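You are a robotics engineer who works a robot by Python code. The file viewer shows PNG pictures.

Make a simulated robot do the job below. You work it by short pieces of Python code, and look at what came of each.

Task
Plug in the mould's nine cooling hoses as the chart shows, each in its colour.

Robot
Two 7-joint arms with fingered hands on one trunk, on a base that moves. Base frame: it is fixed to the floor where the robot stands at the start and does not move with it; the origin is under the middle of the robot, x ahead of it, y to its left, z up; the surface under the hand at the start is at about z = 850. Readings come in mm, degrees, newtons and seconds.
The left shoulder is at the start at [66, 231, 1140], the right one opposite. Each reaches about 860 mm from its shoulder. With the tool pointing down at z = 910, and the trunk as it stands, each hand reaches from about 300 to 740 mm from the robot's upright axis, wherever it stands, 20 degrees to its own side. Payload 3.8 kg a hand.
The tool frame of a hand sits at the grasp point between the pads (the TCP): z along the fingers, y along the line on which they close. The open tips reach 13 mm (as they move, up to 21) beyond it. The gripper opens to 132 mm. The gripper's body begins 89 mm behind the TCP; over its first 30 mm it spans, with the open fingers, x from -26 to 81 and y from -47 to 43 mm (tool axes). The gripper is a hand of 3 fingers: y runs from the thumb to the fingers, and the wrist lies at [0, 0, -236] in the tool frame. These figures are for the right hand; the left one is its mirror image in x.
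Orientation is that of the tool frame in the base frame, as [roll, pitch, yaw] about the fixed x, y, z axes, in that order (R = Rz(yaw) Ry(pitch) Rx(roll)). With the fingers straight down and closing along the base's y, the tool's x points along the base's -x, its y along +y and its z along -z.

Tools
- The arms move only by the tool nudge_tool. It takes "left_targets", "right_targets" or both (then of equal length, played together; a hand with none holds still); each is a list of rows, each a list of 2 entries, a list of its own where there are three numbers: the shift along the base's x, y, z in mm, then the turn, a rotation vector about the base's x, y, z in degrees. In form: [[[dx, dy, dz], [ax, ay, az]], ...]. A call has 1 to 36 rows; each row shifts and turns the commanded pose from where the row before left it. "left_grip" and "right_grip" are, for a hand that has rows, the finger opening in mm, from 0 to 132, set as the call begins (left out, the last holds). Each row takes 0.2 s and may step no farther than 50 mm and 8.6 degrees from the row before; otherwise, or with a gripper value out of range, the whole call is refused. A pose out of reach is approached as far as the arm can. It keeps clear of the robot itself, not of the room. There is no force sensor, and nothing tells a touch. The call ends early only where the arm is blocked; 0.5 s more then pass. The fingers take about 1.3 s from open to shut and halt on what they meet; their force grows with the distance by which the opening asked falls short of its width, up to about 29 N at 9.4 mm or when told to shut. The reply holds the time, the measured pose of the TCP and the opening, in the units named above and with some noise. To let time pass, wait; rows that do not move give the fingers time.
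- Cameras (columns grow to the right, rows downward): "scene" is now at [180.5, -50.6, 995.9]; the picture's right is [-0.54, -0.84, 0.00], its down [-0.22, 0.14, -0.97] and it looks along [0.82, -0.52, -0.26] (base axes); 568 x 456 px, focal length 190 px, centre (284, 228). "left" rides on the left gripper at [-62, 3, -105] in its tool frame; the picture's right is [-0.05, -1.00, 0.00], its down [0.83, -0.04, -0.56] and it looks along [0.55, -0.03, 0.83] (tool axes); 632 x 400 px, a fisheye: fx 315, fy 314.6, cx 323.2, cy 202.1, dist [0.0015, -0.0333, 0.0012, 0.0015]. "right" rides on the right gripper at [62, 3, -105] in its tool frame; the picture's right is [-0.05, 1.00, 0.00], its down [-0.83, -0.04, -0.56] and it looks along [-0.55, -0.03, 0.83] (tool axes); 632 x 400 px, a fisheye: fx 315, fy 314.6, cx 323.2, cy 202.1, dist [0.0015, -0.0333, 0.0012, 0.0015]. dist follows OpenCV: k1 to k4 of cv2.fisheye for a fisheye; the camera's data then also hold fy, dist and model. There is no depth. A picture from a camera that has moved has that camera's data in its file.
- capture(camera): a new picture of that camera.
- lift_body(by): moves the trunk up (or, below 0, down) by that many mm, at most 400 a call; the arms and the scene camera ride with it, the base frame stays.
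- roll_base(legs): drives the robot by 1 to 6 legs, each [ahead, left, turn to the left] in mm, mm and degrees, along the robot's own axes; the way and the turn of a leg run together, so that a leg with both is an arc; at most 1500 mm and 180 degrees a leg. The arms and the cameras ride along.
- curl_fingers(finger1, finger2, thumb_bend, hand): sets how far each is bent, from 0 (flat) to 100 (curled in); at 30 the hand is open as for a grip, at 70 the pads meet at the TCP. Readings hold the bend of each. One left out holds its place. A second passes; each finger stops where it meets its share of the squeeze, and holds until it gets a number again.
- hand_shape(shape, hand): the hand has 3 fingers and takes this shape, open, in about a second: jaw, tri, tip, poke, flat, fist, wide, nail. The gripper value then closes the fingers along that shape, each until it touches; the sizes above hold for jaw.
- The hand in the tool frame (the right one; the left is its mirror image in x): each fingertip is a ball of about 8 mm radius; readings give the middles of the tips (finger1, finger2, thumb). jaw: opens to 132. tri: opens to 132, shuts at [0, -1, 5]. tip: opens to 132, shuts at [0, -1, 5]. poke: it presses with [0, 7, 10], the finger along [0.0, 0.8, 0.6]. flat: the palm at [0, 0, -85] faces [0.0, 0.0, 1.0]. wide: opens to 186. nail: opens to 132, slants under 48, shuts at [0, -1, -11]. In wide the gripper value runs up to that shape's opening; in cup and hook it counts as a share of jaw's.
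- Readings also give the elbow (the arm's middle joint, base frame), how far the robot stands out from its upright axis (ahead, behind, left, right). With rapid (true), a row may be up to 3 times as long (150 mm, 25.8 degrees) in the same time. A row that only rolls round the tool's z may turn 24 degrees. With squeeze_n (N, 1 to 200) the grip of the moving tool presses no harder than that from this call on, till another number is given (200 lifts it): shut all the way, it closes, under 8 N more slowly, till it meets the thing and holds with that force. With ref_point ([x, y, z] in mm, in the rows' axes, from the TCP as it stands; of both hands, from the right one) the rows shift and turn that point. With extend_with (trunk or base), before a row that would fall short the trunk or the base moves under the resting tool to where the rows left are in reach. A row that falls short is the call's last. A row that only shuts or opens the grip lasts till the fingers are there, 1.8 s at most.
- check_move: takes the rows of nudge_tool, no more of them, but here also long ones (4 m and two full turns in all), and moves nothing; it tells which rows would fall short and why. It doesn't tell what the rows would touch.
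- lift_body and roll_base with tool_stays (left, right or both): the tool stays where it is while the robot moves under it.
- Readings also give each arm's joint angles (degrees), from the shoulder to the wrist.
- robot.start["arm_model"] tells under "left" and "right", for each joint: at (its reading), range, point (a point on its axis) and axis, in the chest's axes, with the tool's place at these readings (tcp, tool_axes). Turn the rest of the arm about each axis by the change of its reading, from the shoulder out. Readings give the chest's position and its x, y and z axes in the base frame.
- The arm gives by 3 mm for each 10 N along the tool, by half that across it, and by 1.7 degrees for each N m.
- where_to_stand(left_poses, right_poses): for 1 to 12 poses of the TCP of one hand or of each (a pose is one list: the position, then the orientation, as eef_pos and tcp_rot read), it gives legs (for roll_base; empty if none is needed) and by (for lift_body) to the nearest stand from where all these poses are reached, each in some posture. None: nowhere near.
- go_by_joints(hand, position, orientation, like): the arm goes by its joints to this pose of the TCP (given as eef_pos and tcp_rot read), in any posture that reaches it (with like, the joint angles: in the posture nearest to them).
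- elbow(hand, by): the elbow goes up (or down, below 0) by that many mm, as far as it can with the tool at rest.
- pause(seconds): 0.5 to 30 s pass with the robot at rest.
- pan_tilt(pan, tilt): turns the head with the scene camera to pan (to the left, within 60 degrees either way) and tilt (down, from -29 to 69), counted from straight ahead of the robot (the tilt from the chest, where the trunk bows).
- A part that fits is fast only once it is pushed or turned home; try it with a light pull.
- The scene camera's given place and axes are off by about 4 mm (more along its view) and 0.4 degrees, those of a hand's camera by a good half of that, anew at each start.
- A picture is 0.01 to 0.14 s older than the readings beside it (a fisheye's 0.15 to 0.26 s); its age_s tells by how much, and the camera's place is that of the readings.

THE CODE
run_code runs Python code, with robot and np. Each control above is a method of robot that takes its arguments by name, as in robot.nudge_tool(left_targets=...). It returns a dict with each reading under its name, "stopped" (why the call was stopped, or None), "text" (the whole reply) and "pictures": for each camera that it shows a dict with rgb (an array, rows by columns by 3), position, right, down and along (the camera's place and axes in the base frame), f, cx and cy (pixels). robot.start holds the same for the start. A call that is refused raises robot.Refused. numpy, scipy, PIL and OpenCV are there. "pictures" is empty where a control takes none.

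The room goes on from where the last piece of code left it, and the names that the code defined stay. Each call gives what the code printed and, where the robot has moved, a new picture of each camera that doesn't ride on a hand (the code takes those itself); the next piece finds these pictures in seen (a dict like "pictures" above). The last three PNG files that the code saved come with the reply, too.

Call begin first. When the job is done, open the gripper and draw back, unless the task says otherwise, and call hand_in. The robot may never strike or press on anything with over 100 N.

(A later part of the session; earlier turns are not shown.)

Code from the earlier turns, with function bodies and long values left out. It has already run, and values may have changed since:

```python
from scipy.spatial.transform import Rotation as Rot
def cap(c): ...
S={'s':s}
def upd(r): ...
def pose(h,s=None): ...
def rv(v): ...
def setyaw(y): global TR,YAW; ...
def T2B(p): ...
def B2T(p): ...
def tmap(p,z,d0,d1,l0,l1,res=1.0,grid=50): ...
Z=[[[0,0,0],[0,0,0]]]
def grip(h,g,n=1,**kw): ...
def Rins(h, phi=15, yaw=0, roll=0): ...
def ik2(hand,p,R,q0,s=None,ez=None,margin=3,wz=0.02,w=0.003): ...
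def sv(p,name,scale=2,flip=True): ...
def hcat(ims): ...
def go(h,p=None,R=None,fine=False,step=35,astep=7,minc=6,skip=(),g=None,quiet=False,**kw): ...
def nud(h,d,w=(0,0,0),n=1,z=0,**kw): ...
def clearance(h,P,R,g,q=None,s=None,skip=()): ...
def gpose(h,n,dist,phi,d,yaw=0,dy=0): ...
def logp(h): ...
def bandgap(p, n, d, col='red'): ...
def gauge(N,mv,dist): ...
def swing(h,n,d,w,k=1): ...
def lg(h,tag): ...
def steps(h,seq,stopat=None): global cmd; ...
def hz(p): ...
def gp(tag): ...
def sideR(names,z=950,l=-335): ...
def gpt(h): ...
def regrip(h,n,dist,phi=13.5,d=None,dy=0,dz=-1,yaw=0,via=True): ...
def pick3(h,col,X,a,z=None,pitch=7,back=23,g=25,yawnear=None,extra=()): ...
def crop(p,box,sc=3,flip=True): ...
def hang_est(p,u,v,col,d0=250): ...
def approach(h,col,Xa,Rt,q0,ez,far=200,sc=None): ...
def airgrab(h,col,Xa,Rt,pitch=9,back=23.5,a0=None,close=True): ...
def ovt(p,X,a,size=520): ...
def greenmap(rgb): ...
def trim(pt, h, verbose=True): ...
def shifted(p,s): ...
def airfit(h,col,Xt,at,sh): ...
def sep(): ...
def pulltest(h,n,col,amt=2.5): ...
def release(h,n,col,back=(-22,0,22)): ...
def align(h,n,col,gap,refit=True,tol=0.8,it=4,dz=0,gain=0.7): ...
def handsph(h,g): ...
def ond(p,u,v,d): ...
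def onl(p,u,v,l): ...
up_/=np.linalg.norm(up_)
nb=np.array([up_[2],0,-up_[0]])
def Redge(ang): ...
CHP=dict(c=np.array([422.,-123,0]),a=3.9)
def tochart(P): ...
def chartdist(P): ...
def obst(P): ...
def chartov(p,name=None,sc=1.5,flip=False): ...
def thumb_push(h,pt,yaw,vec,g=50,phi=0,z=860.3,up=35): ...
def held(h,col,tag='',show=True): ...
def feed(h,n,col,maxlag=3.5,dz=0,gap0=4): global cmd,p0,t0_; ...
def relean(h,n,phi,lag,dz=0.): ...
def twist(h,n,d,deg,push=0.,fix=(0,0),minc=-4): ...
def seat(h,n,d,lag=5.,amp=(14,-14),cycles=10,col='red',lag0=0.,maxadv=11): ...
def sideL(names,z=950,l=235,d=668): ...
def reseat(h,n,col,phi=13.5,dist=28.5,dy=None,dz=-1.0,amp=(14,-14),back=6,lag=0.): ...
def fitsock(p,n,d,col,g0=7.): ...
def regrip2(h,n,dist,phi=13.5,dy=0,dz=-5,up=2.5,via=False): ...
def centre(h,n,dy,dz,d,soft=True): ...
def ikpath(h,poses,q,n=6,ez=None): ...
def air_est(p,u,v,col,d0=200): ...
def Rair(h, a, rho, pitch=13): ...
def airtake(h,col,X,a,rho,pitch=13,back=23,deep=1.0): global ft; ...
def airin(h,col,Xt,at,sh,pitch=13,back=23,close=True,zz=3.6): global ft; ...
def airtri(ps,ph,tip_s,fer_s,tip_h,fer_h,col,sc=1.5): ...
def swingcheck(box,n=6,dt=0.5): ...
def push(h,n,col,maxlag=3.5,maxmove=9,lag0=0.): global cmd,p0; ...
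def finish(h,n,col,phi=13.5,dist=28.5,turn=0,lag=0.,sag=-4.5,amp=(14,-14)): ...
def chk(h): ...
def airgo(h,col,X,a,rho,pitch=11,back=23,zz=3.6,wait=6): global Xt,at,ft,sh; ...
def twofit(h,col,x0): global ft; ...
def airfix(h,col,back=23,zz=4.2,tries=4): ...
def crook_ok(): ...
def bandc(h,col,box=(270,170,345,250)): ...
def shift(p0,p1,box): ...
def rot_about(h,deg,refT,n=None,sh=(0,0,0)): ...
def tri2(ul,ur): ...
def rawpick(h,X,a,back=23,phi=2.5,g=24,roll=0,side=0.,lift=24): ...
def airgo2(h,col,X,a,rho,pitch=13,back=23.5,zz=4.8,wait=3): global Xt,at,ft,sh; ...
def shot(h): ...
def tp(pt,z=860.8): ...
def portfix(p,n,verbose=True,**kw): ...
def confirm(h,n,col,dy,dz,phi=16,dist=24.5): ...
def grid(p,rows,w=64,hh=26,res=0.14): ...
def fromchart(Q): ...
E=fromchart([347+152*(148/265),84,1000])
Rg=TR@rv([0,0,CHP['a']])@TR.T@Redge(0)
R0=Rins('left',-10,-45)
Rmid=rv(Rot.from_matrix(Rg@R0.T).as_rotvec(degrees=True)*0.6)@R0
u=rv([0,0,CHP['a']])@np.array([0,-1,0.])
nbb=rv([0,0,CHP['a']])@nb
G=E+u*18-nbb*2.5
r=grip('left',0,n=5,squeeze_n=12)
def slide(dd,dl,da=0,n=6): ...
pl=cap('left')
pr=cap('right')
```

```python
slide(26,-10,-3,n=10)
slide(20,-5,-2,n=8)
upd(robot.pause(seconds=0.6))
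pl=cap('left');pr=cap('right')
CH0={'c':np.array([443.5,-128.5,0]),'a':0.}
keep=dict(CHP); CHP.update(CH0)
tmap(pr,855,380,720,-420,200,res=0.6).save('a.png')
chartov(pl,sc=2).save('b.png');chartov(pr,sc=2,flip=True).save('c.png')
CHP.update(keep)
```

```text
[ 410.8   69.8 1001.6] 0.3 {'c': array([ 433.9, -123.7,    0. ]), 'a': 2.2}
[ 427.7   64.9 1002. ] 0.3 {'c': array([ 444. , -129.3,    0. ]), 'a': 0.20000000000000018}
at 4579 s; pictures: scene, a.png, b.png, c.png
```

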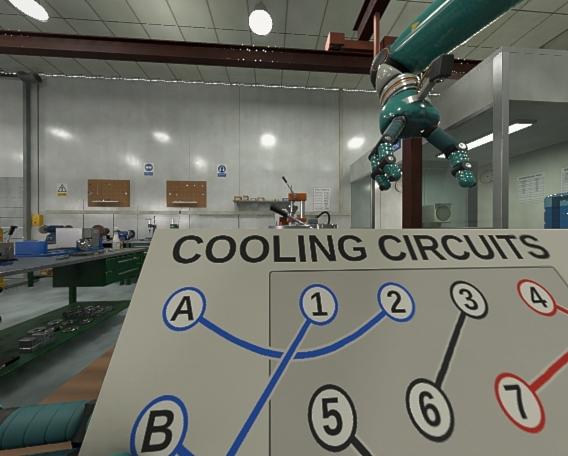

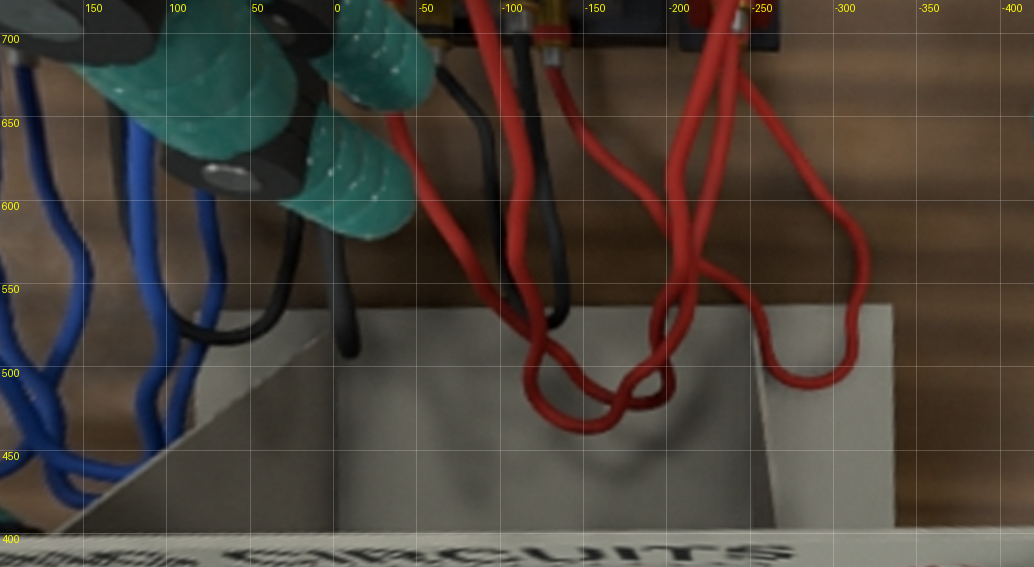

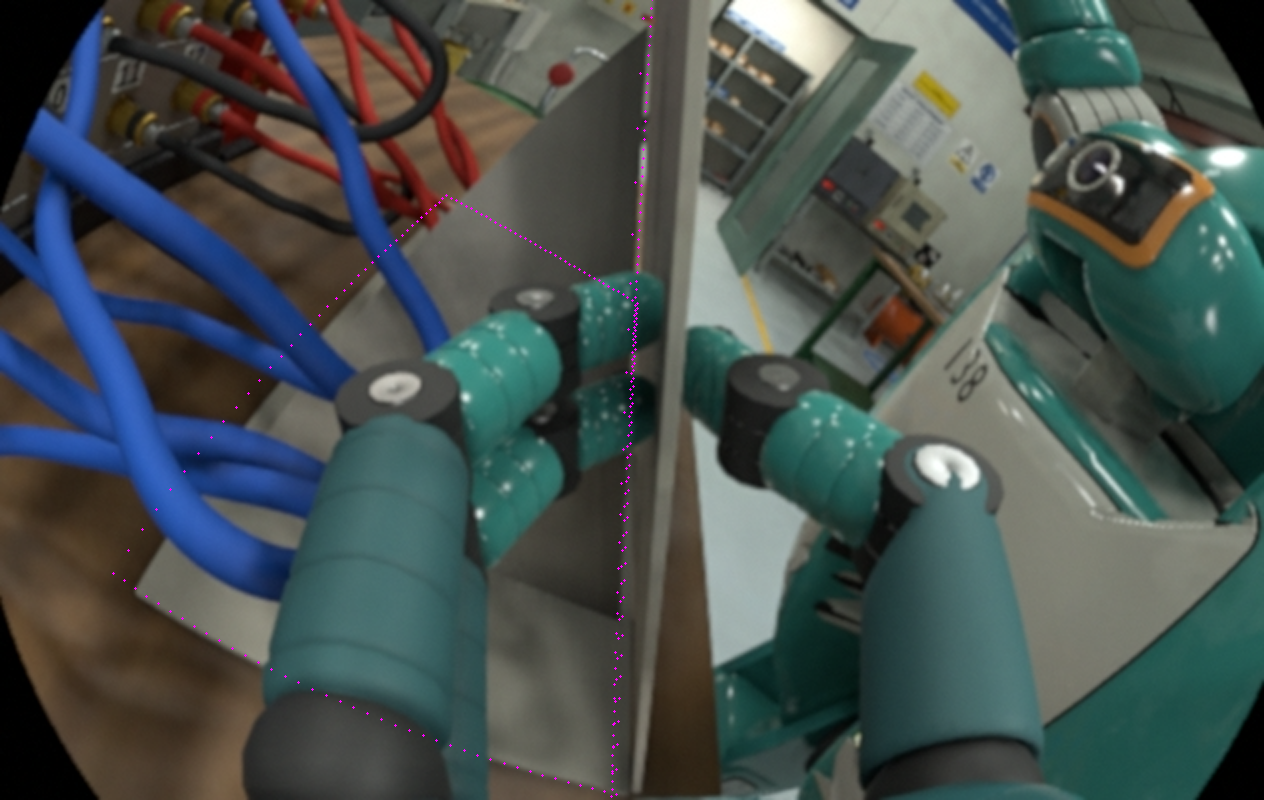

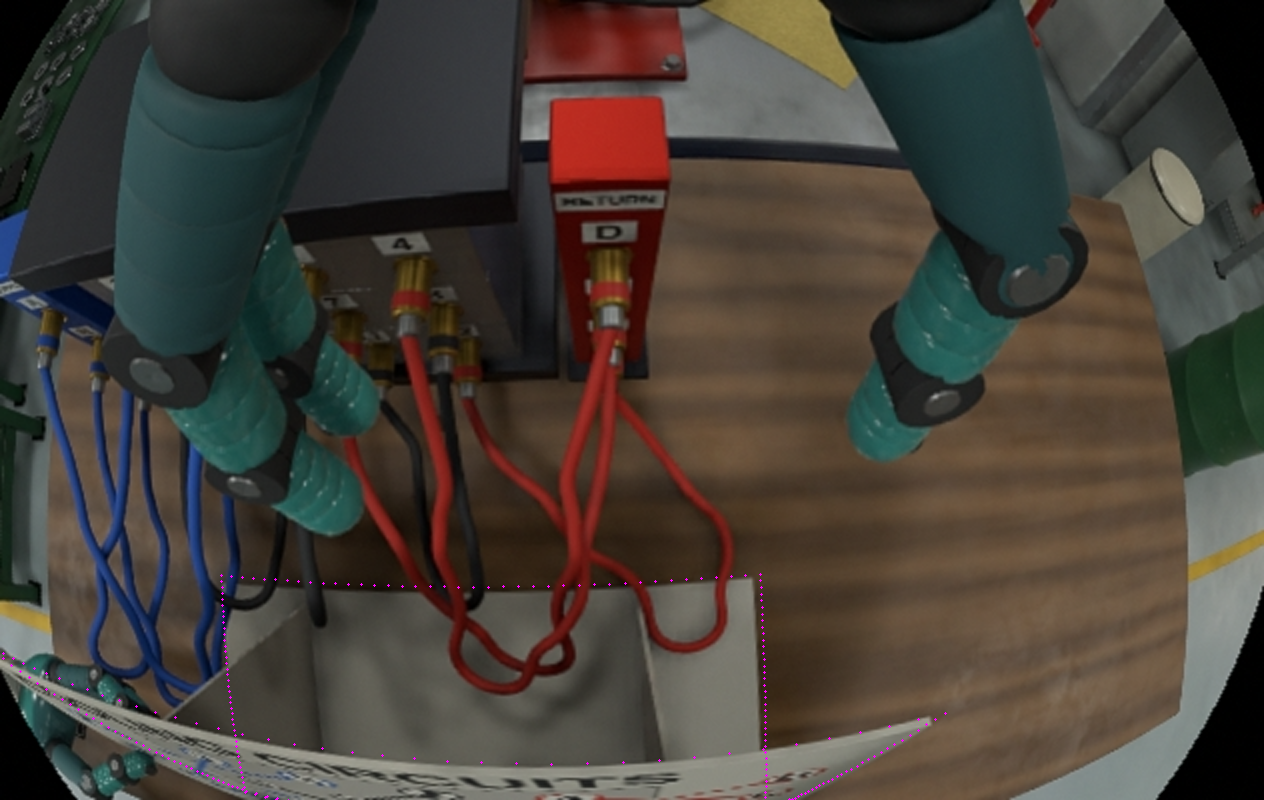

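```python
CHP.update({'c':np.array([440.,-126.,0]),'a':0.3})
grip('left',18,n=5,squeeze_n=200)
nud('left',[2,30,3],n=5,z=1)
upd(robot.pause(seconds=0.5))
p1=cap('left')
nud('left',[-12,30,8],n=5,z=1)
upd(robot.pause(seconds=0.5))
p2=cap('left'); pr=cap('right')
sv(p1,'a.png',1.5,False); sv(p2,'b.png',1.5,False); sv(pr,'c.png',2,True); print(B2T(pose('left')[0]))
```

```text
[ 419.7  124.2 1012.2]
at 4585 s; pictures: scene, a.png, b.png, c.png
```

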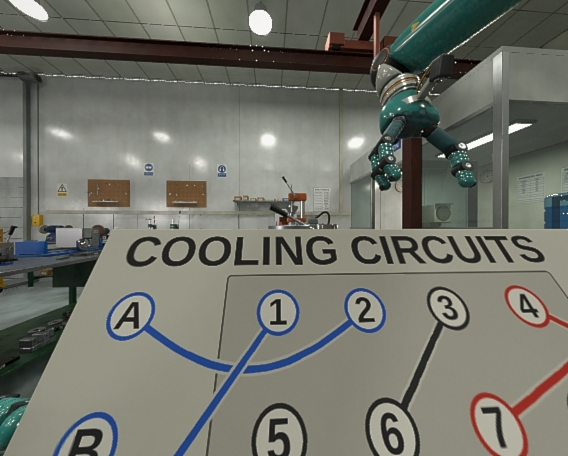

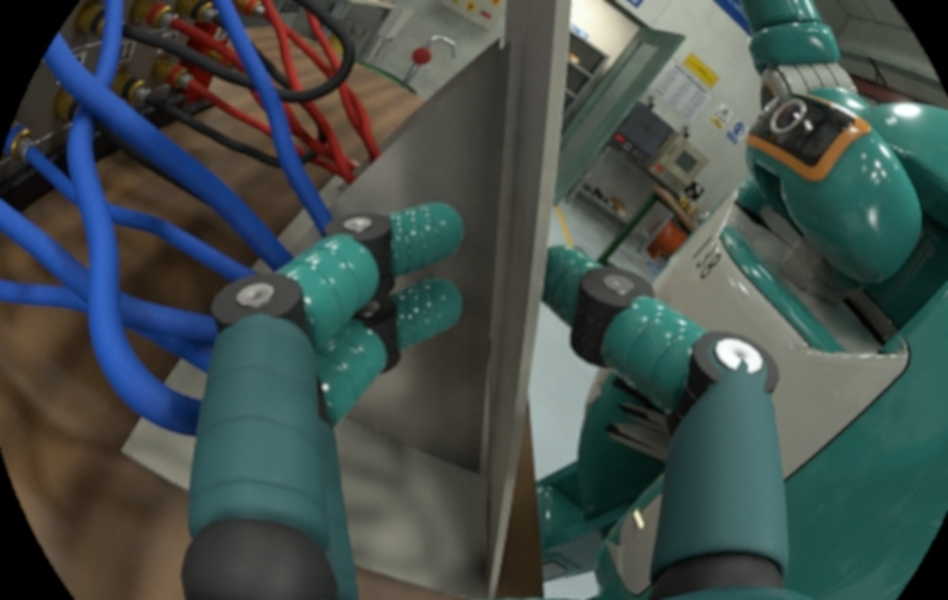

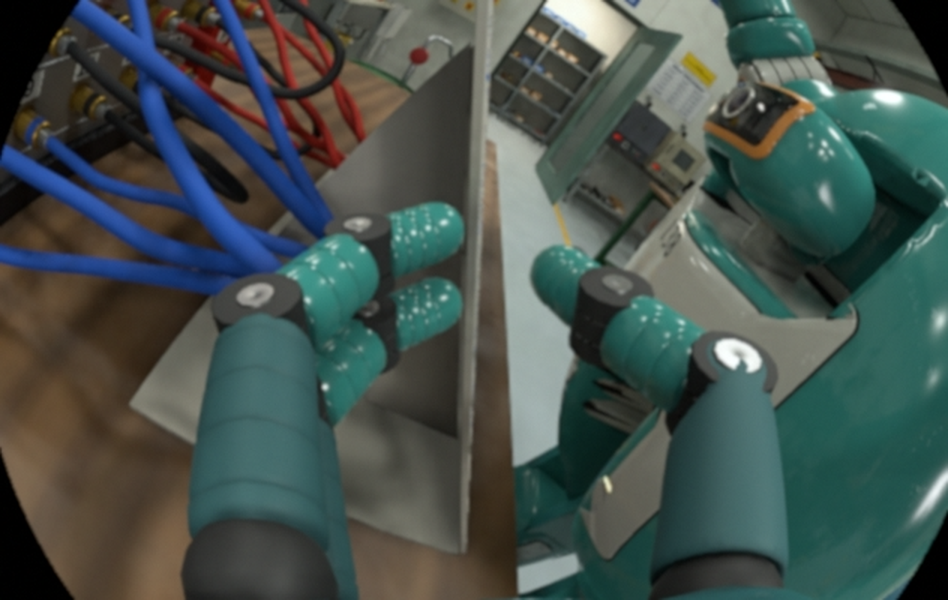

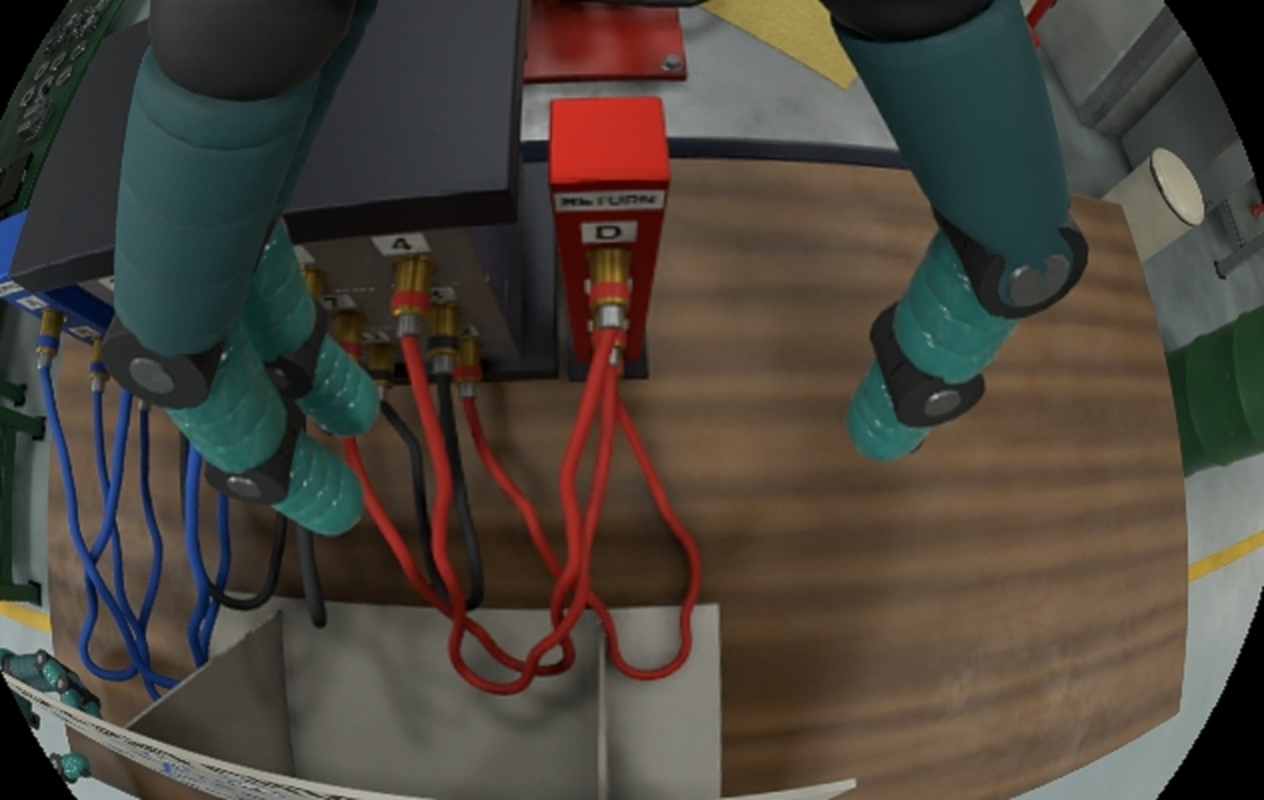

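```python
nud('left',[0,50,35],n=5,z=1)
upd(robot.pause(seconds=0.8))
pl=cap('left');pr=cap('right')
CHP.update({'c':np.array([428.,-99.,0]),'a':-1.5})
tmap(pr,855,380,720,-420,200,res=0.6).save('a.png')
chartov(pl,sc=2).save('b.png');chartov(pr,sc=2,flip=True).save('c.png'); print(B2T(pose('left')[0]))
```

```text
[ 419.3  175.4 1047.5]
at 4587 s; pictures: scene, a.png, b.png, c.png
```

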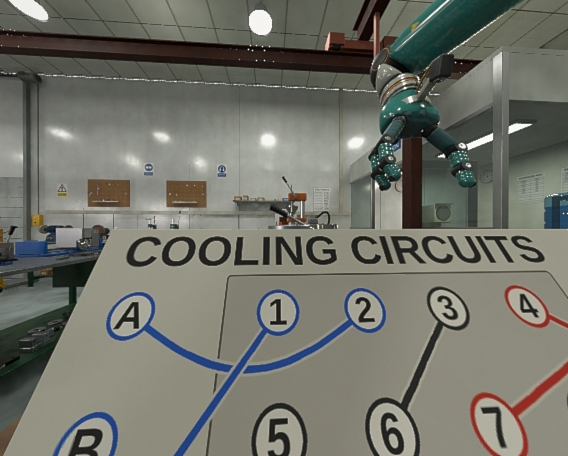

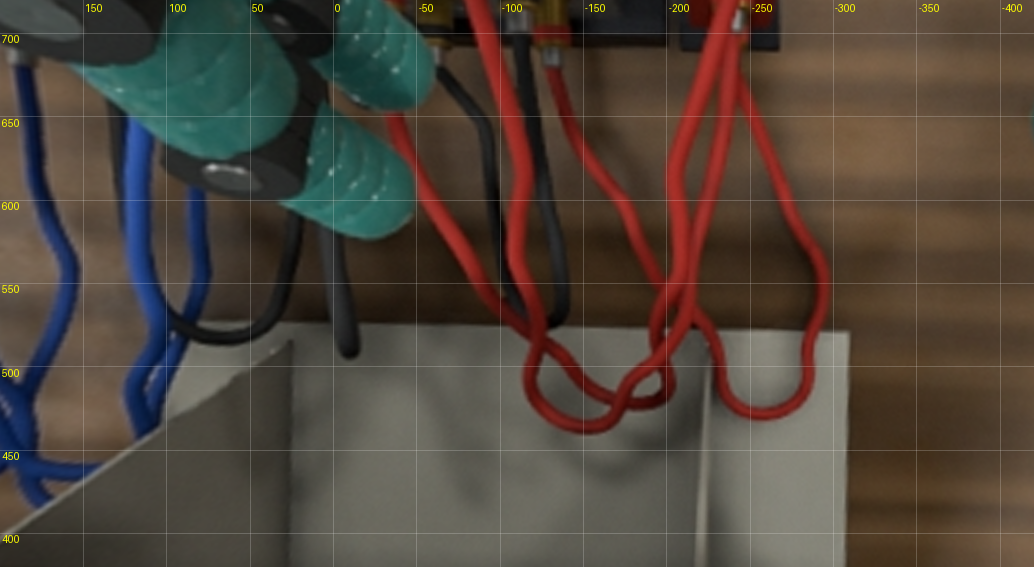

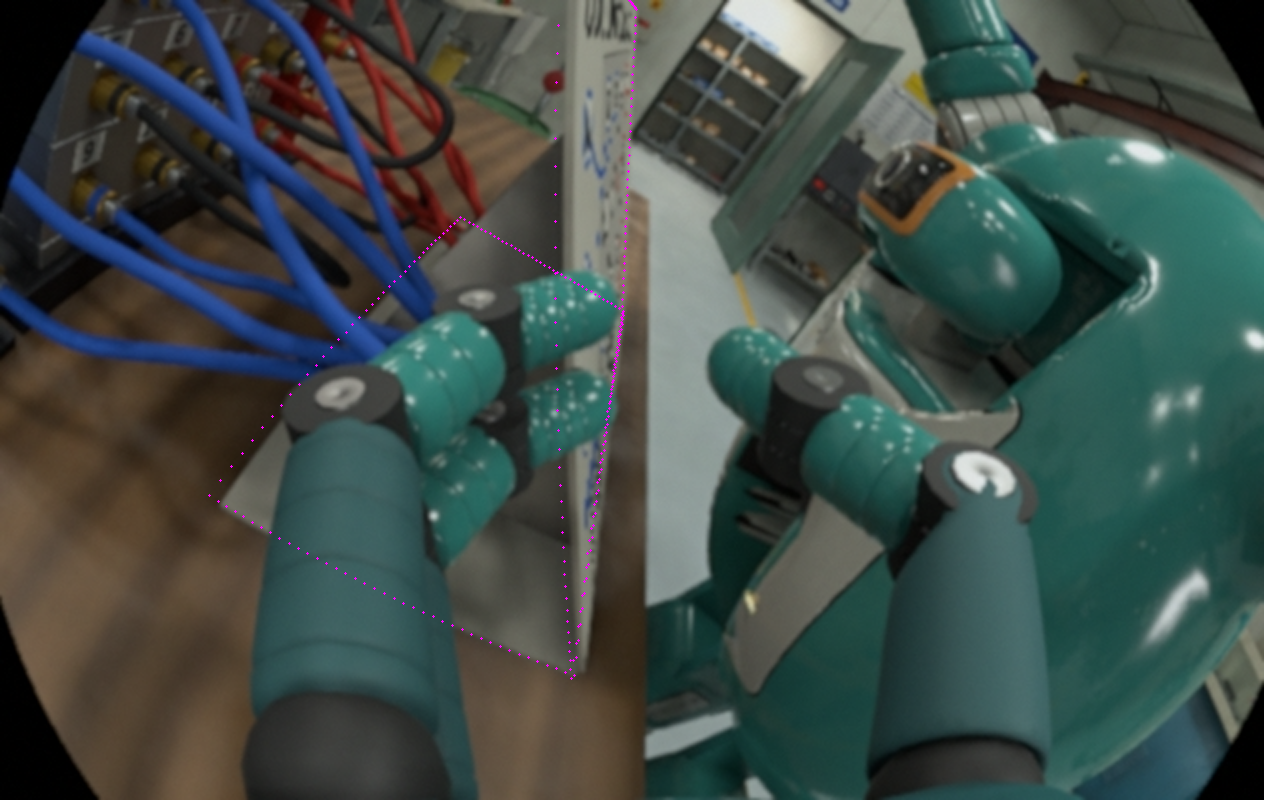

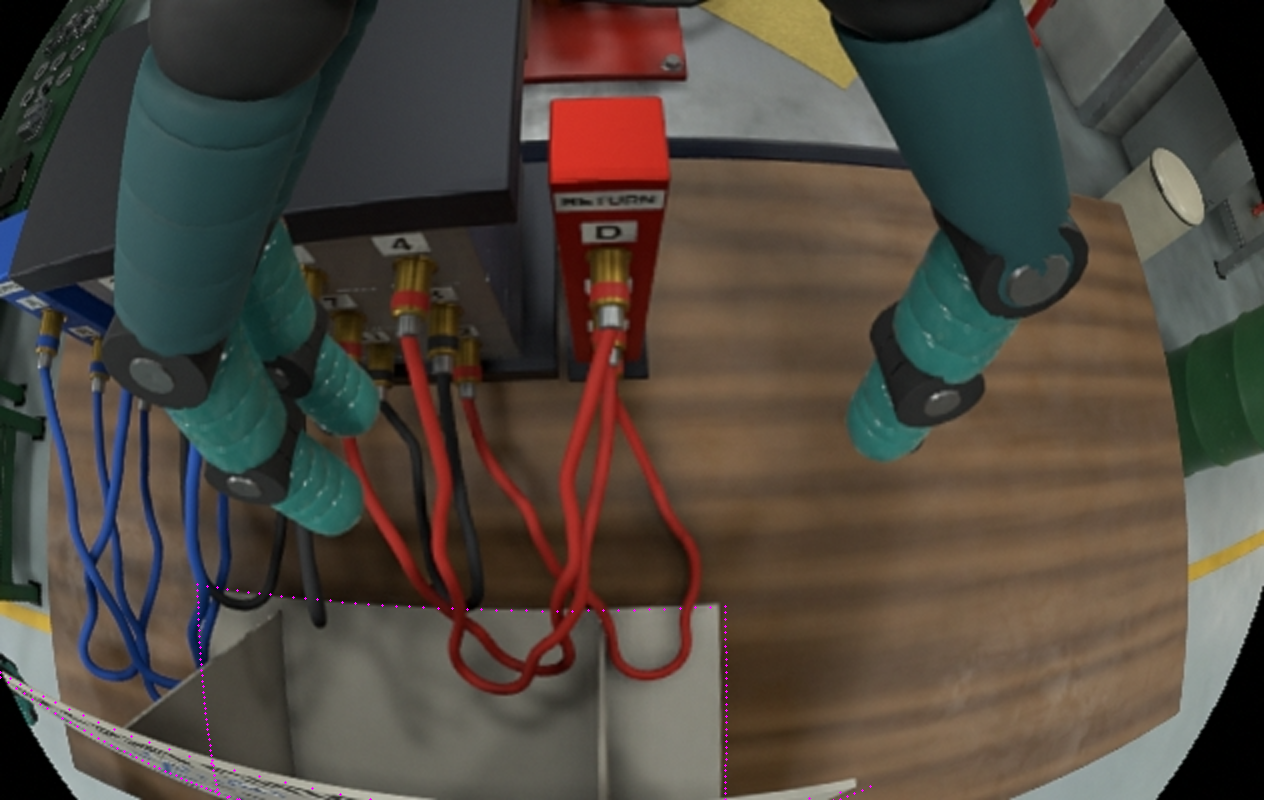

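```python
CHP.update({'c':np.array([426.,-98.,0]),'a':-1.2})
E=fromchart([347+152*(183/265),84,1035]); u=rv([0,0,CHP['a']])@np.array([0,-1,0.]); nbb=rv([0,0,CHP['a']])@nb
Rg=TR@rv([0,0,CHP['a']])@TR.T@Redge(0)
G=E+u*18-nbb*2
go('left',G-u*55,Rg,g=40,step=20,fine=True)
upd(robot.pause(seconds=0.5)); p1=cap('left'); chartov(p1,sc=2).save('a.png')
```

```text
left T [ 439.5  150.3 1036.1] err [ 1.5 -1.   0.1] ang 0.3 q [  87   87 -119  118   28   58  154] open 39.3 clr (30.1, 'chart', 'tip') path 30.2
at 4591 s; pictures: scene, a.png
```

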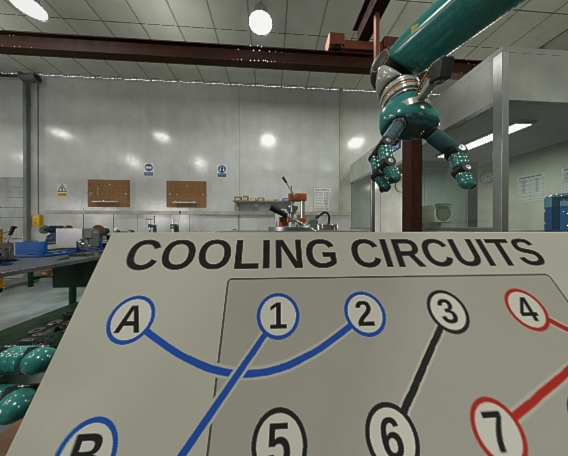

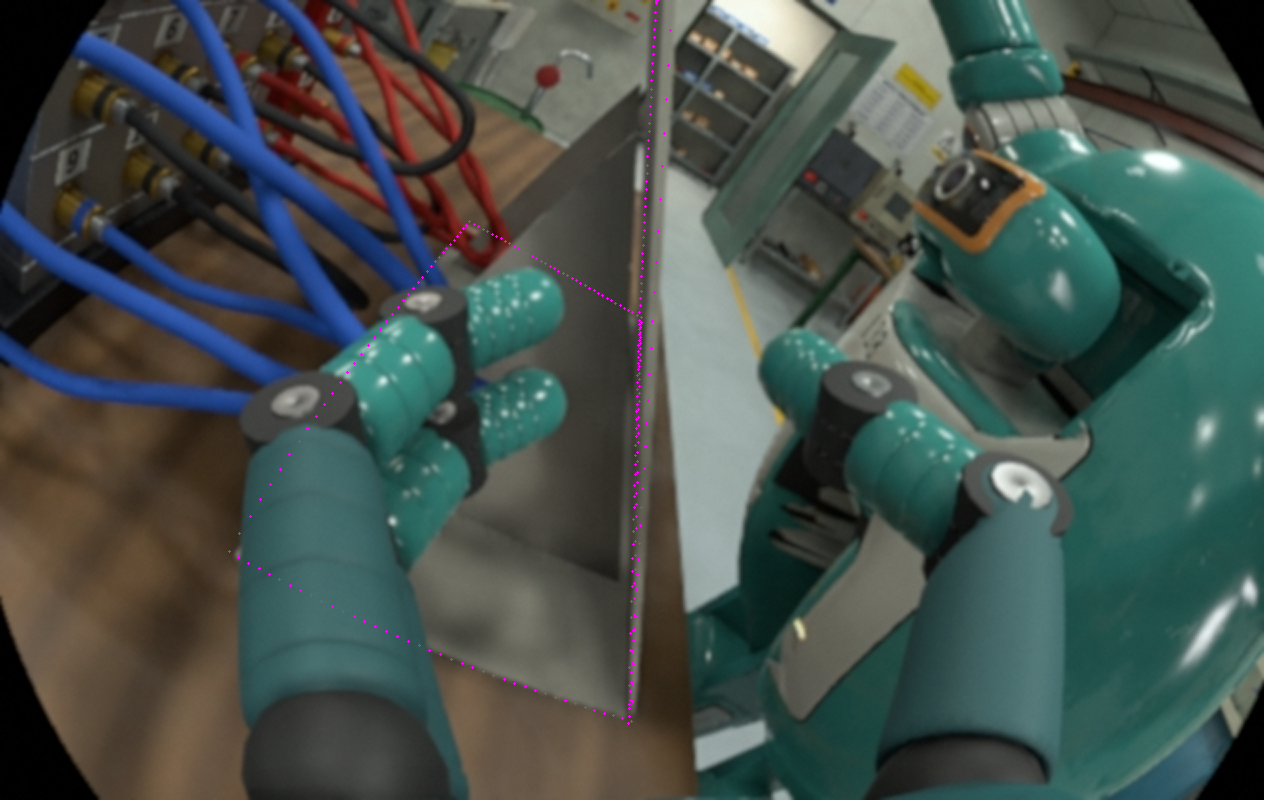

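```python
go('left',G,Rg,step=12,skip=('chart',))
r=grip('left',20,n=3,squeeze_n=18); r=grip('left',0,n=5,squeeze_n=18); print(r['left_opening'],B2T(r['left_eef_pos']))
slide(-10,-30,0,n=8)
upd(robot.pause(seconds=0.5)); q1=cap('right')
slide(-12,0,0,n=5)
upd(robot.pause(seconds=0.5)); q2=cap('right')
hcat([tmap(q,855,380,720,-400,0,res=0.6) for q in (q1,q2)]).save('a.png')
chartov(q2,sc=2,flip=True).save('c.png')
```

```text
left T [ 436.1   96.7 1035.2] err [-0.7  0.4 -0.8] ang 0.3 q [  86   81 -115  123   33   49  150] open 39.3 clr (29.2, 'chart', 'md') path 29.3
0.9 [ 436.2   96.8 1035. ]
[ 425.9   66.3 1035. ] 0.9 {'c': array([ 415.7, -128.5,    0. ]), 'a': -1.2}
[ 413.3   67.1 1035.3] 0.9 {'c': array([ 403.1, -127.7,    0. ]), 'a': -1.2}
at 4601 s; pictures: scene, a.png, c.png
```

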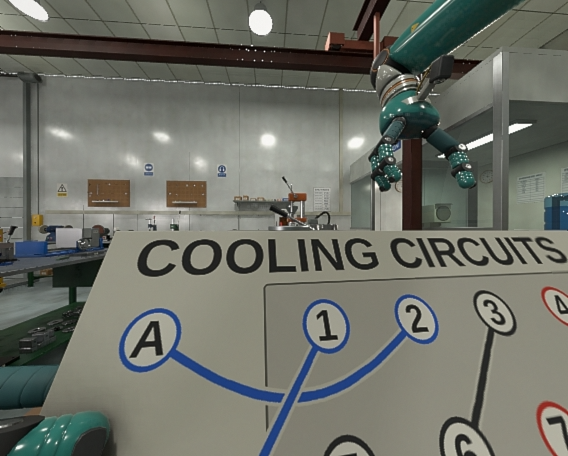

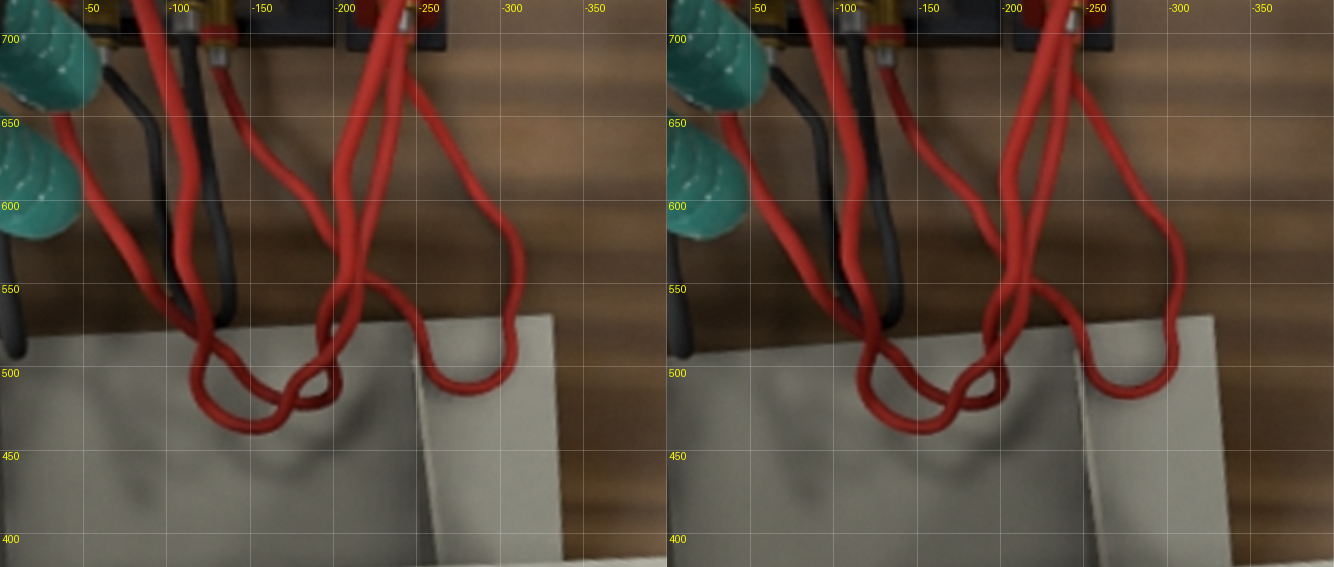

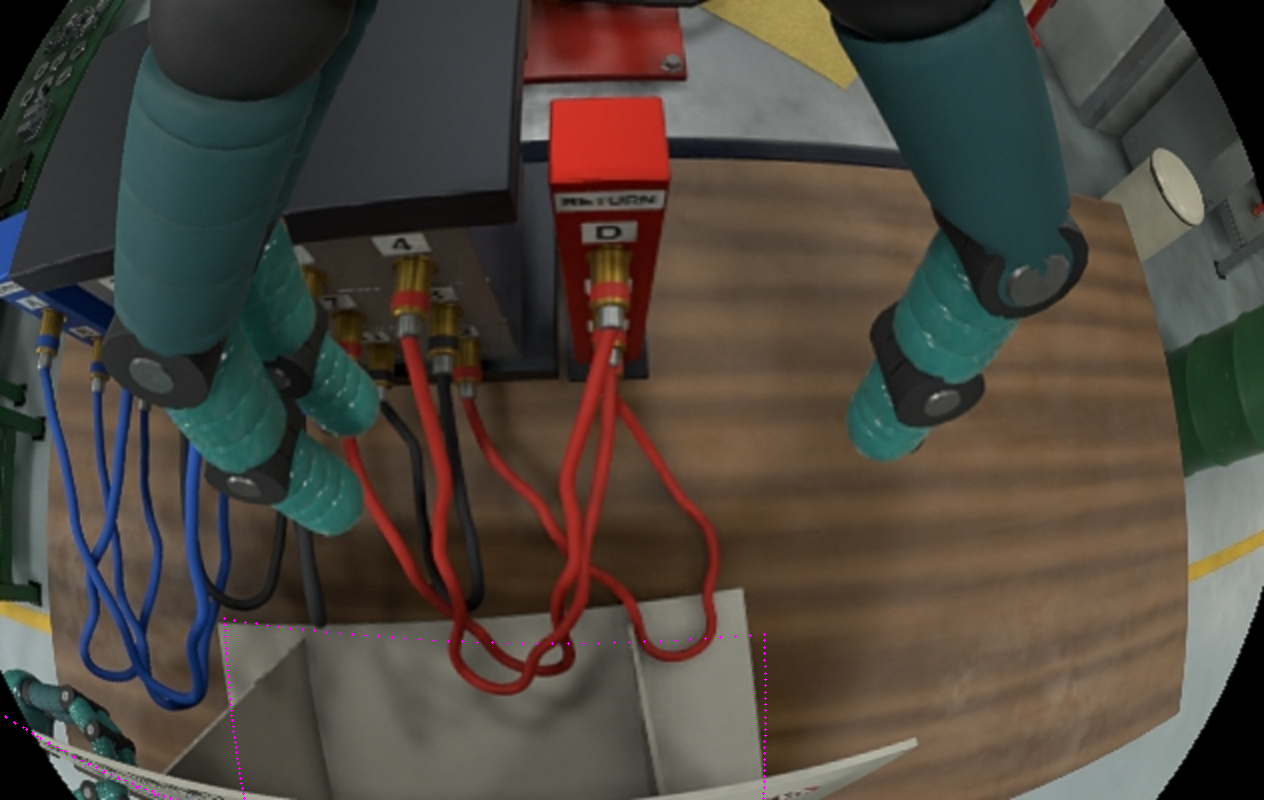

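```python
CHP.update({'c':np.array([421.,-126.6,0]),'a':4.3})
chartov(q2,sc=2,flip=True).save('c.png')
def RedgeR(a):
    z_=np.array([0,1.,0]); y_=nb; x_=np.cross(y_,z_)
    return TR@rv([0,0,a])@np.stack([x_,y_,z_],1)
ER=fromchart([347+152*(148/265),-341,1000]); print(ER)
RgR=RedgeR(CHP['a']); uR=rv([0,0,CHP['a']])@np.array([0,1,0.]); nbb=rv([0,0,CHP['a']])@nb
R0r=Rins('right',-10,45); Rmr=rv(Rot.from_matrix(RgR@R0r.T).as_rotvec(degrees=True)*0.6)@R0r
s=S['s']; q=np.array(s['right_joint angles'])
for p_,R_ in [([570,-430,1200],R0r),([490,-450,1130],Rmr),(ER-uR*90,RgR),(ER+uR*18,RgR),(ER+uR*18+[-60,0,0],RedgeR(-5))]:
    q,e,a=ik2('right',T2B(p_),R_,q,s,margin=0.5,w=0.02)
    print(np.round(p_),np.round(q),round(e,2),round(a,2),clearance('right',T2B(p_),R_,50,q,s)[:2])
print([j['range'] for j in robot.start['arm_model']['right']['joints']] if 'joints' in robot.start['arm_model']['right'] else robot.start['arm_model']['right'])
```

```text
[ 425.4 -339.4 1000. ]
[ 570 -430 1200] [ 140.   78. -127.   76.  -60.  102.   59.] 0.0 0.0 [(106.5, 'chart', 'tip'), (168.6, 'rib', 'dj')]
[ 490 -450 1130] [ 120.   80. -146.   66.  -12.  114.  116.] 47.77 13.63 [(79.0, 'chart', 'tip'), (160.6, 'rib', 'tip')]
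[ 432. -429. 1000.] [  81.   84. -142.   66.   25.  114.  149.] 0.02 0.01 [(80.2, 'chart', 'tip'), (101.0, 'table', 'wrist')]
[ 424. -321. 1000.] [  91.   89. -142.   93.   22.   92.  149.] 0.01 0.0 [(22.0, 'chart', 'tip'), (49.0, 'rib', 'tip')]
[ 364. -321. 1000.] [  91.  104. -145.  106.   18.   83.  145.] 0.0 0.0 [(-3.0, 'chart', 'dj'), (51.1, 'rib', 'tip')]
{'at': [44.29, 137.49, 14.71, 101.79, -34.21, 110.26, 122.74], 'range': [[-66.0, 170.0], [-23.0, 147.0], [-147.0, 147.0], [2.0, 144.0], [-164.0, 164.0], [-115.0, 115.0], [-172.0, 172.0]], 'point': [[20.0, -173.9, 0.0], [34.2, -241.2, 5.5], [0.2, -310.7, 63.6], [-63.4, -461.8, 221.4], [-13.2, -432.1, 302.3], [108.2, -329.4, 427.5], [129.0, -329.4, 376.6]], 'axis': [[0.0, -0.9553, 0.2955], [-0.7158, -0.2064, -0.6671], [-0.3523, -0.7181, 0.6001], [-0.765, 0.5904, 0.2575], [0.5998, 0.5073, 0.6187], [-0.5006, 0.8412, -0.2044], [0.3778, -0.0001, -0.9259]], 'slides': [False, False, False, False, False, False, False], 'tcp': [197.5, -329.4, 208.7], 'tool_axes': [[-0.9259, 0.0001, -0.3778], [0.0001, 1.0, -0.0001], [0.3778, -0.0001, -0.9259]]}
at 4601 s; pictures: c.png
```

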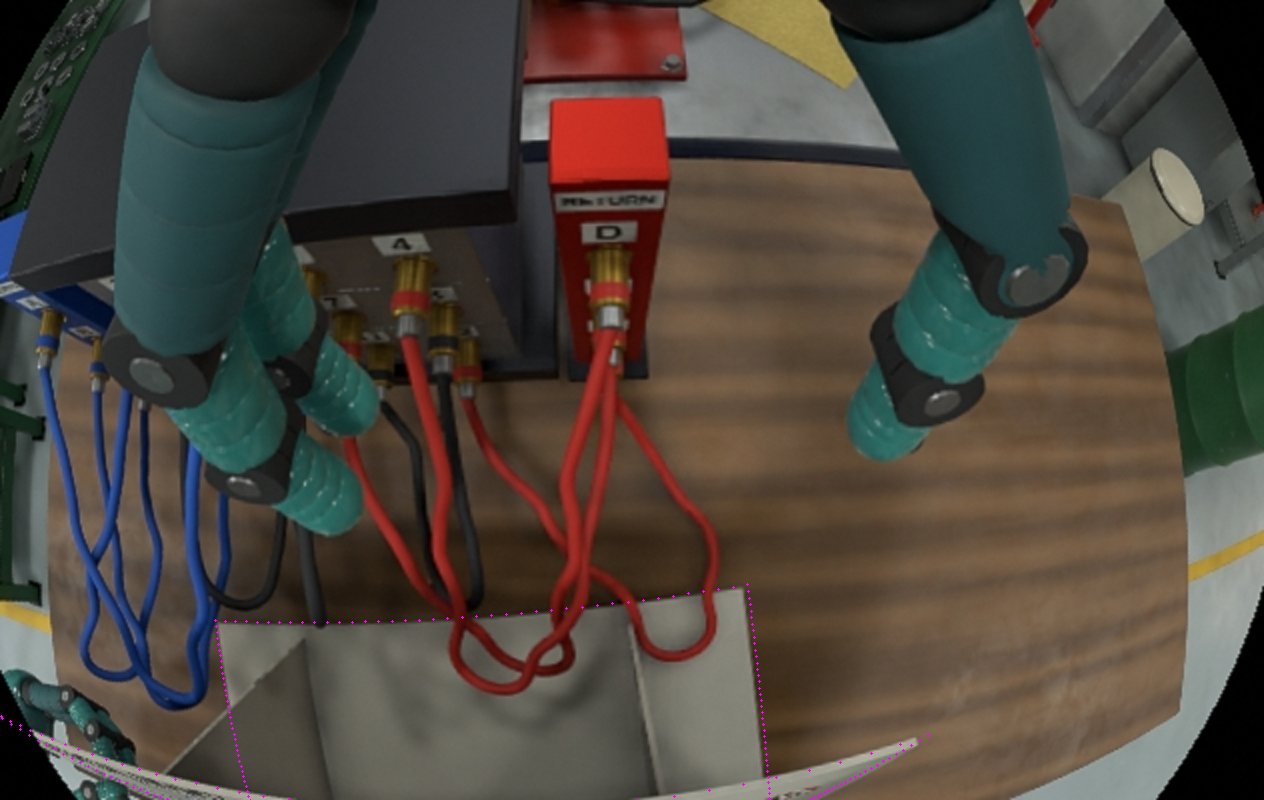

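```python
def RedgeR(a,ang=0):
    z_=np.array([0,1.,0])*np.cos(np.radians(ang))-up_*np.sin(np.radians(ang)); y_=nb; x_=np.cross(y_,z_)
    return TR@rv([0,0,a])@np.stack([x_,y_,z_],1)
ER=fromchart([347+152*(168/265),-341,1020])
for ang in (20,35,50):
    RgR=RedgeR(CHP['a'],ang); q=np.array(s['right_joint angles']); print('ang',ang)
    R0r=Rins('right',0,45); Rmr=rv(Rot.from_matrix(RgR@R0r.T).as_rotvec(degrees=True)*0.5)@R0r
    for p_,R_ in [([570,-390,1200],R0r),([500,-400,1130],Rmr),(ER-uR*50+[0,0,10],RgR),(ER+uR*16,RgR),(ER+uR*16+[-60,0,0],RedgeR(-5,ang))]:
        q,e,a=ik2('right',T2B(p_),R_,q,s,margin=0.5,w=0.02)
        print(np.round(p_),np.round(q),round(e,2),round(a,2),clearance('right',T2B(p_),R_,40,q,s)[:2])
```

```text
ang 20
[ 570 -390 1200] [ 141.   83. -122.   85.  -58.   96.   66.] 0.0 0.0 [(91.4, 'chart', 'tip'), (145.4, 'rib', 'tip')]
[ 500 -400 1130] [ 125.   73. -141.   65.  -24.  114.  109.] 0.01 0.0 [(31.8, 'chart', 'tip'), (111.4, 'rib', 'tip')]
[ 441. -388. 1030.] [ 107.   91. -146.   80.    5.   98.  162.] 0.0 0.0 [(36.2, 'chart', 'tip'), (113.2, 'rib', 'tip')]
[ 436. -323. 1020.] [ 110.   92. -146.   94.    5.   86.  164.] 0.0 0.0 [(17.0, 'chart', 'tip'), (47.2, 'rib', 'tip')]
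[ 376. -323. 1020.] [ 62. 113. -95. 110.  -2.  77. 171.] 0.16 0.08 [(0.2, 'chart', 'dj'), (52.0, 'rib', 'tip')]
ang 35
[ 570 -390 1200] [ 141.   83. -122.   85.  -58.   96.   66.] 0.0 0.0 [(91.4, 'chart', 'tip'), (145.4, 'rib', 'tip')]
[ 500 -400 1130] [ 130.   76. -138.   72.  -32.  109.  116.] 0.0 0.0 [(28.9, 'chart', 'tip'), (109.2, 'rib', 'dj')]
[ 441. -388. 1030.] [ 116.   92. -146.   83.   -9.   94.  170.] 0.0 0.0 [(34.3, 'chart', 'tip'), (111.0, 'rib', 'tip')]
[ 436. -323. 1020.] [ 118.   90. -146.   95.   -7.   83.  171.] 3.78 1.56 [(12.6, 'chart', 'cam'), (45.0, 'rib', 'tip')]
[ 376. -323. 1020.] [ 116.  105. -146.  105.  -11.   79.  171.] 20.17 7.2 [(-0.9, 'chart', 'md'), (49.7, 'rib', 'tip')]
ang 50
[ 570 -390 1200] [ 141.   83. -122.   85.  -58.   96.   66.] 0.0 0.0 [(91.4, 'chart', 'tip'), (145.4, 'rib', 'tip')]
[ 500 -400 1130] [ 136.   78. -139.   80.  -39.  104.  121.] 0.0 0.0 [(26.8, 'chart', 'tip'), (104.7, 'rib', 'dj')]
[ 441. -388. 1030.] [ 121.   88. -146.   84.  -19.   93.  171.] 8.26 3.21 [(33.1, 'chart', 'tip'), (109.6, 'rib', 'tip')]
[ 436. -323. 1020.] [ 120.   84. -146.   93.  -14.   84.  171.] 15.58 6.85 [(-12.2, 'chart', 'cam'), (43.6, 'rib', 'tip')]
[ 376. -323. 1020.] [ 118.   97. -146.  102.  -17.   80.  171.] 34.39 13.35 [(-3.5, 'chart', 'md'), (48.1, 'rib', 'tip')]
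at 4601 s; pictures: none, as the robot has not moved
```

```python
def RtopR(a):
    z_=-up_; x_=np.array([0,-1.,0]); y_=np.cross(z_,x_)
    return TR@rv([0,0,a])@np.stack([x_,y_,z_],1)
RgR=RtopR(CHP['a']); upb=rv([0,0,CHP['a']])@up_
GR=fromchart([499,-300,1117])-upb*17-nbb*2; print(GR)
q=np.array(s['right_joint angles'])
for p_,R_ in [([560,-290,1200],Rins('right',-10,45)),(GR+upb*65,RgR),(GR,RgR),(GR+[-60,0,0],RtopR(-5))]:
    q,e,a=ik2('right',T2B(p_),R_,q,s,margin=0.5,w=0.02)
    print(np.round(p_),np.round(q),round(e,2),round(a,2),clearance('right',T2B(p_),R_,40,q,s)[:2])
go('right',[560,-290,1200],Rins('right',-10,45),g=44)
go('right',GR+upb*60,RgR,fine=True)
upd(robot.pause(seconds=0.5)); p1=cap('right'); chartov(p1,sc=2).save('a.png')
```

```text
[ 479.  -294.2 1103.2]
[ 560 -290 1200] [ 141.   69. -120.   88.  -52.   99.   79.] 0.0 0.0 [(80.0, 'chart', 'tip'), (90.6, 'rib', 'tip')]
[ 511. -292. 1160.] [ 126.   69. -112.   84.  -43.  111.   30.] 0.0 0.0 [(40.1, 'chart', 'tip'), (53.5, 'rib', 'tip')]
[ 479. -294. 1103.] [ 124.   74. -113.   97.  -46.  102.   34.] 0.0 0.0 [(15.0, 'chart', 'tip'), (32.2, 'rib', 'tip')]
[ 419. -294. 1103.] [ 127.   85. -115.  111.  -43.   99.   47.] 0.0 0.0 [(-7.2, 'chart', 'mj'), (33.2, 'rib', 'dj')]
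right T [ 559.4 -290.3 1199. ] err [-0.6 -0.3 -1. ] ang 0.3 q [ 140   69 -119   88  -52   99   80] open 43.3 clr (78.2, 'chart', 'tip') path 72.7
right T [ 509.1 -292.3 1154.3] err [ 0.3 -0.3 -1. ] ang 0.1 q [ 126   70 -112   86  -43  111   31] open 43.0 clr (36.6, 'chart', 'tip') path 36.8
at 4608 s; pictures: scene, a.png
```

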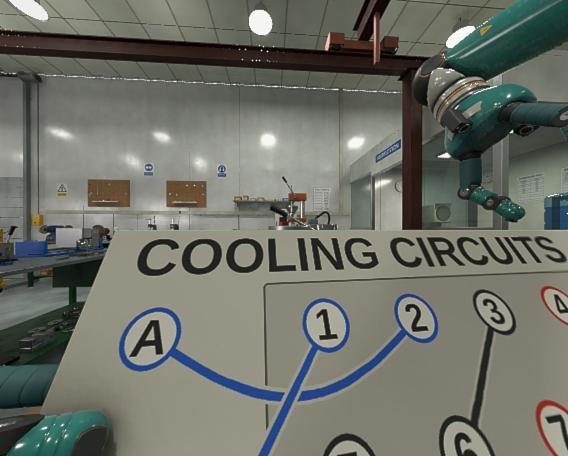

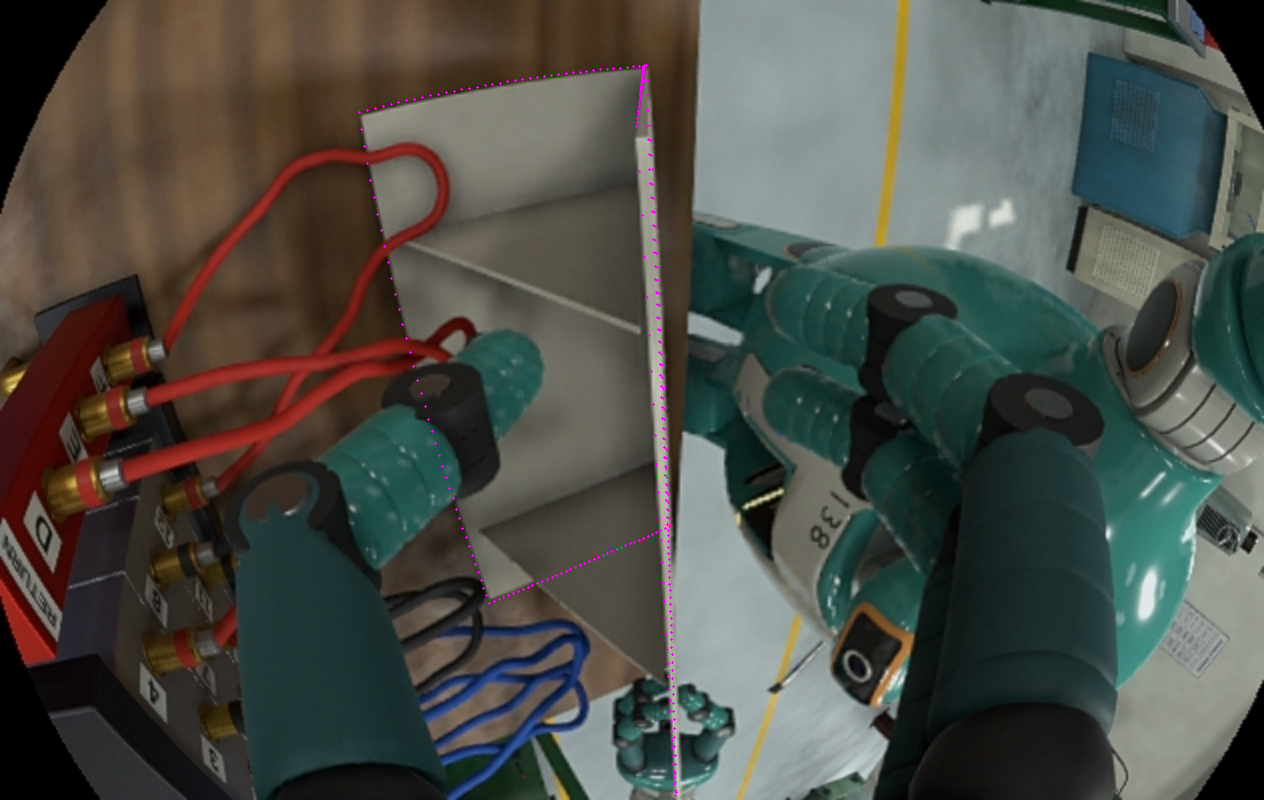

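```python
go('right',GR,RgR,step=12,skip=('chart',))
r=grip('right',20,n=3,squeeze_n=12); r=grip('right',0,n=5,squeeze_n=12); print(r['right_opening'],B2T(r['right_eef_pos']),r['left_opening'])
def both(dT,da,n=5,piv=None):
    pl_=B2T(pose('left')[0]); pr_=B2T(pose('right')[0]); piv=pl_ if piv is None else np.array(piv,float)
    rows={}
    for h,p_ in (('left',pl_),('right',pr_)):
        d=rv([0,0,da])@(p_-piv)+piv-p_+np.array(dT,float)
        rows[h+'_targets']=[[list(map(float,T2B(d)/n)),[0.,0.,float(da)/n]]]*n+Z*2
    r=upd(robot.nudge_tool(**rows))
    c=rv([0,0,da])@(CHP['c']-piv)+piv+np.array(dT,float); c[2]=0; CHP['c']=c; CHP['a']+=da
    print(r['stopped'],B2T(r['left_eef_pos']),B2T(r['right_eef_pos']),r['left_opening'],r['right_opening'],CHP)
both([0,0,2],-2.5)
upd(robot.pause(seconds=0.5)); q1=cap('right')
both([0,0,0],-2.0)
upd(robot.pause(seconds=0.5)); q2=cap('right')
hcat([tmap(q,855,380,720,-400,-100,res=0.6) for q in (q1,q2)]).save('a.png')
chartov(q2,sc=2).save('c.png')
```

```text
right T [ 480.3 -291.6 1101.7] err [ 1.3  2.7 -1.5] ang 0.1 q [ 125   74 -115   98  -45  102   34] open 43.0 clr (30.1, 'rib', 'tip') path 30.6
0.0 [ 480.2 -291.1 1101.9] 1.0
None [ 414.4   66.3 1037. ] [ 464.2 -295.4 1104.8] 0.9 0.0 {'c': array([ 412.5, -126.8,    0. ]), 'a': 1.7999999999999998}
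None [ 416.    66.7 1039.2] [ 451.6 -296.2 1105.5] 0.9 0.0 {'c': array([ 405.8, -126.6,    0. ]), 'a': -0.20000000000000018}
at 4617 s; pictures: scene, a.png, c.png
```

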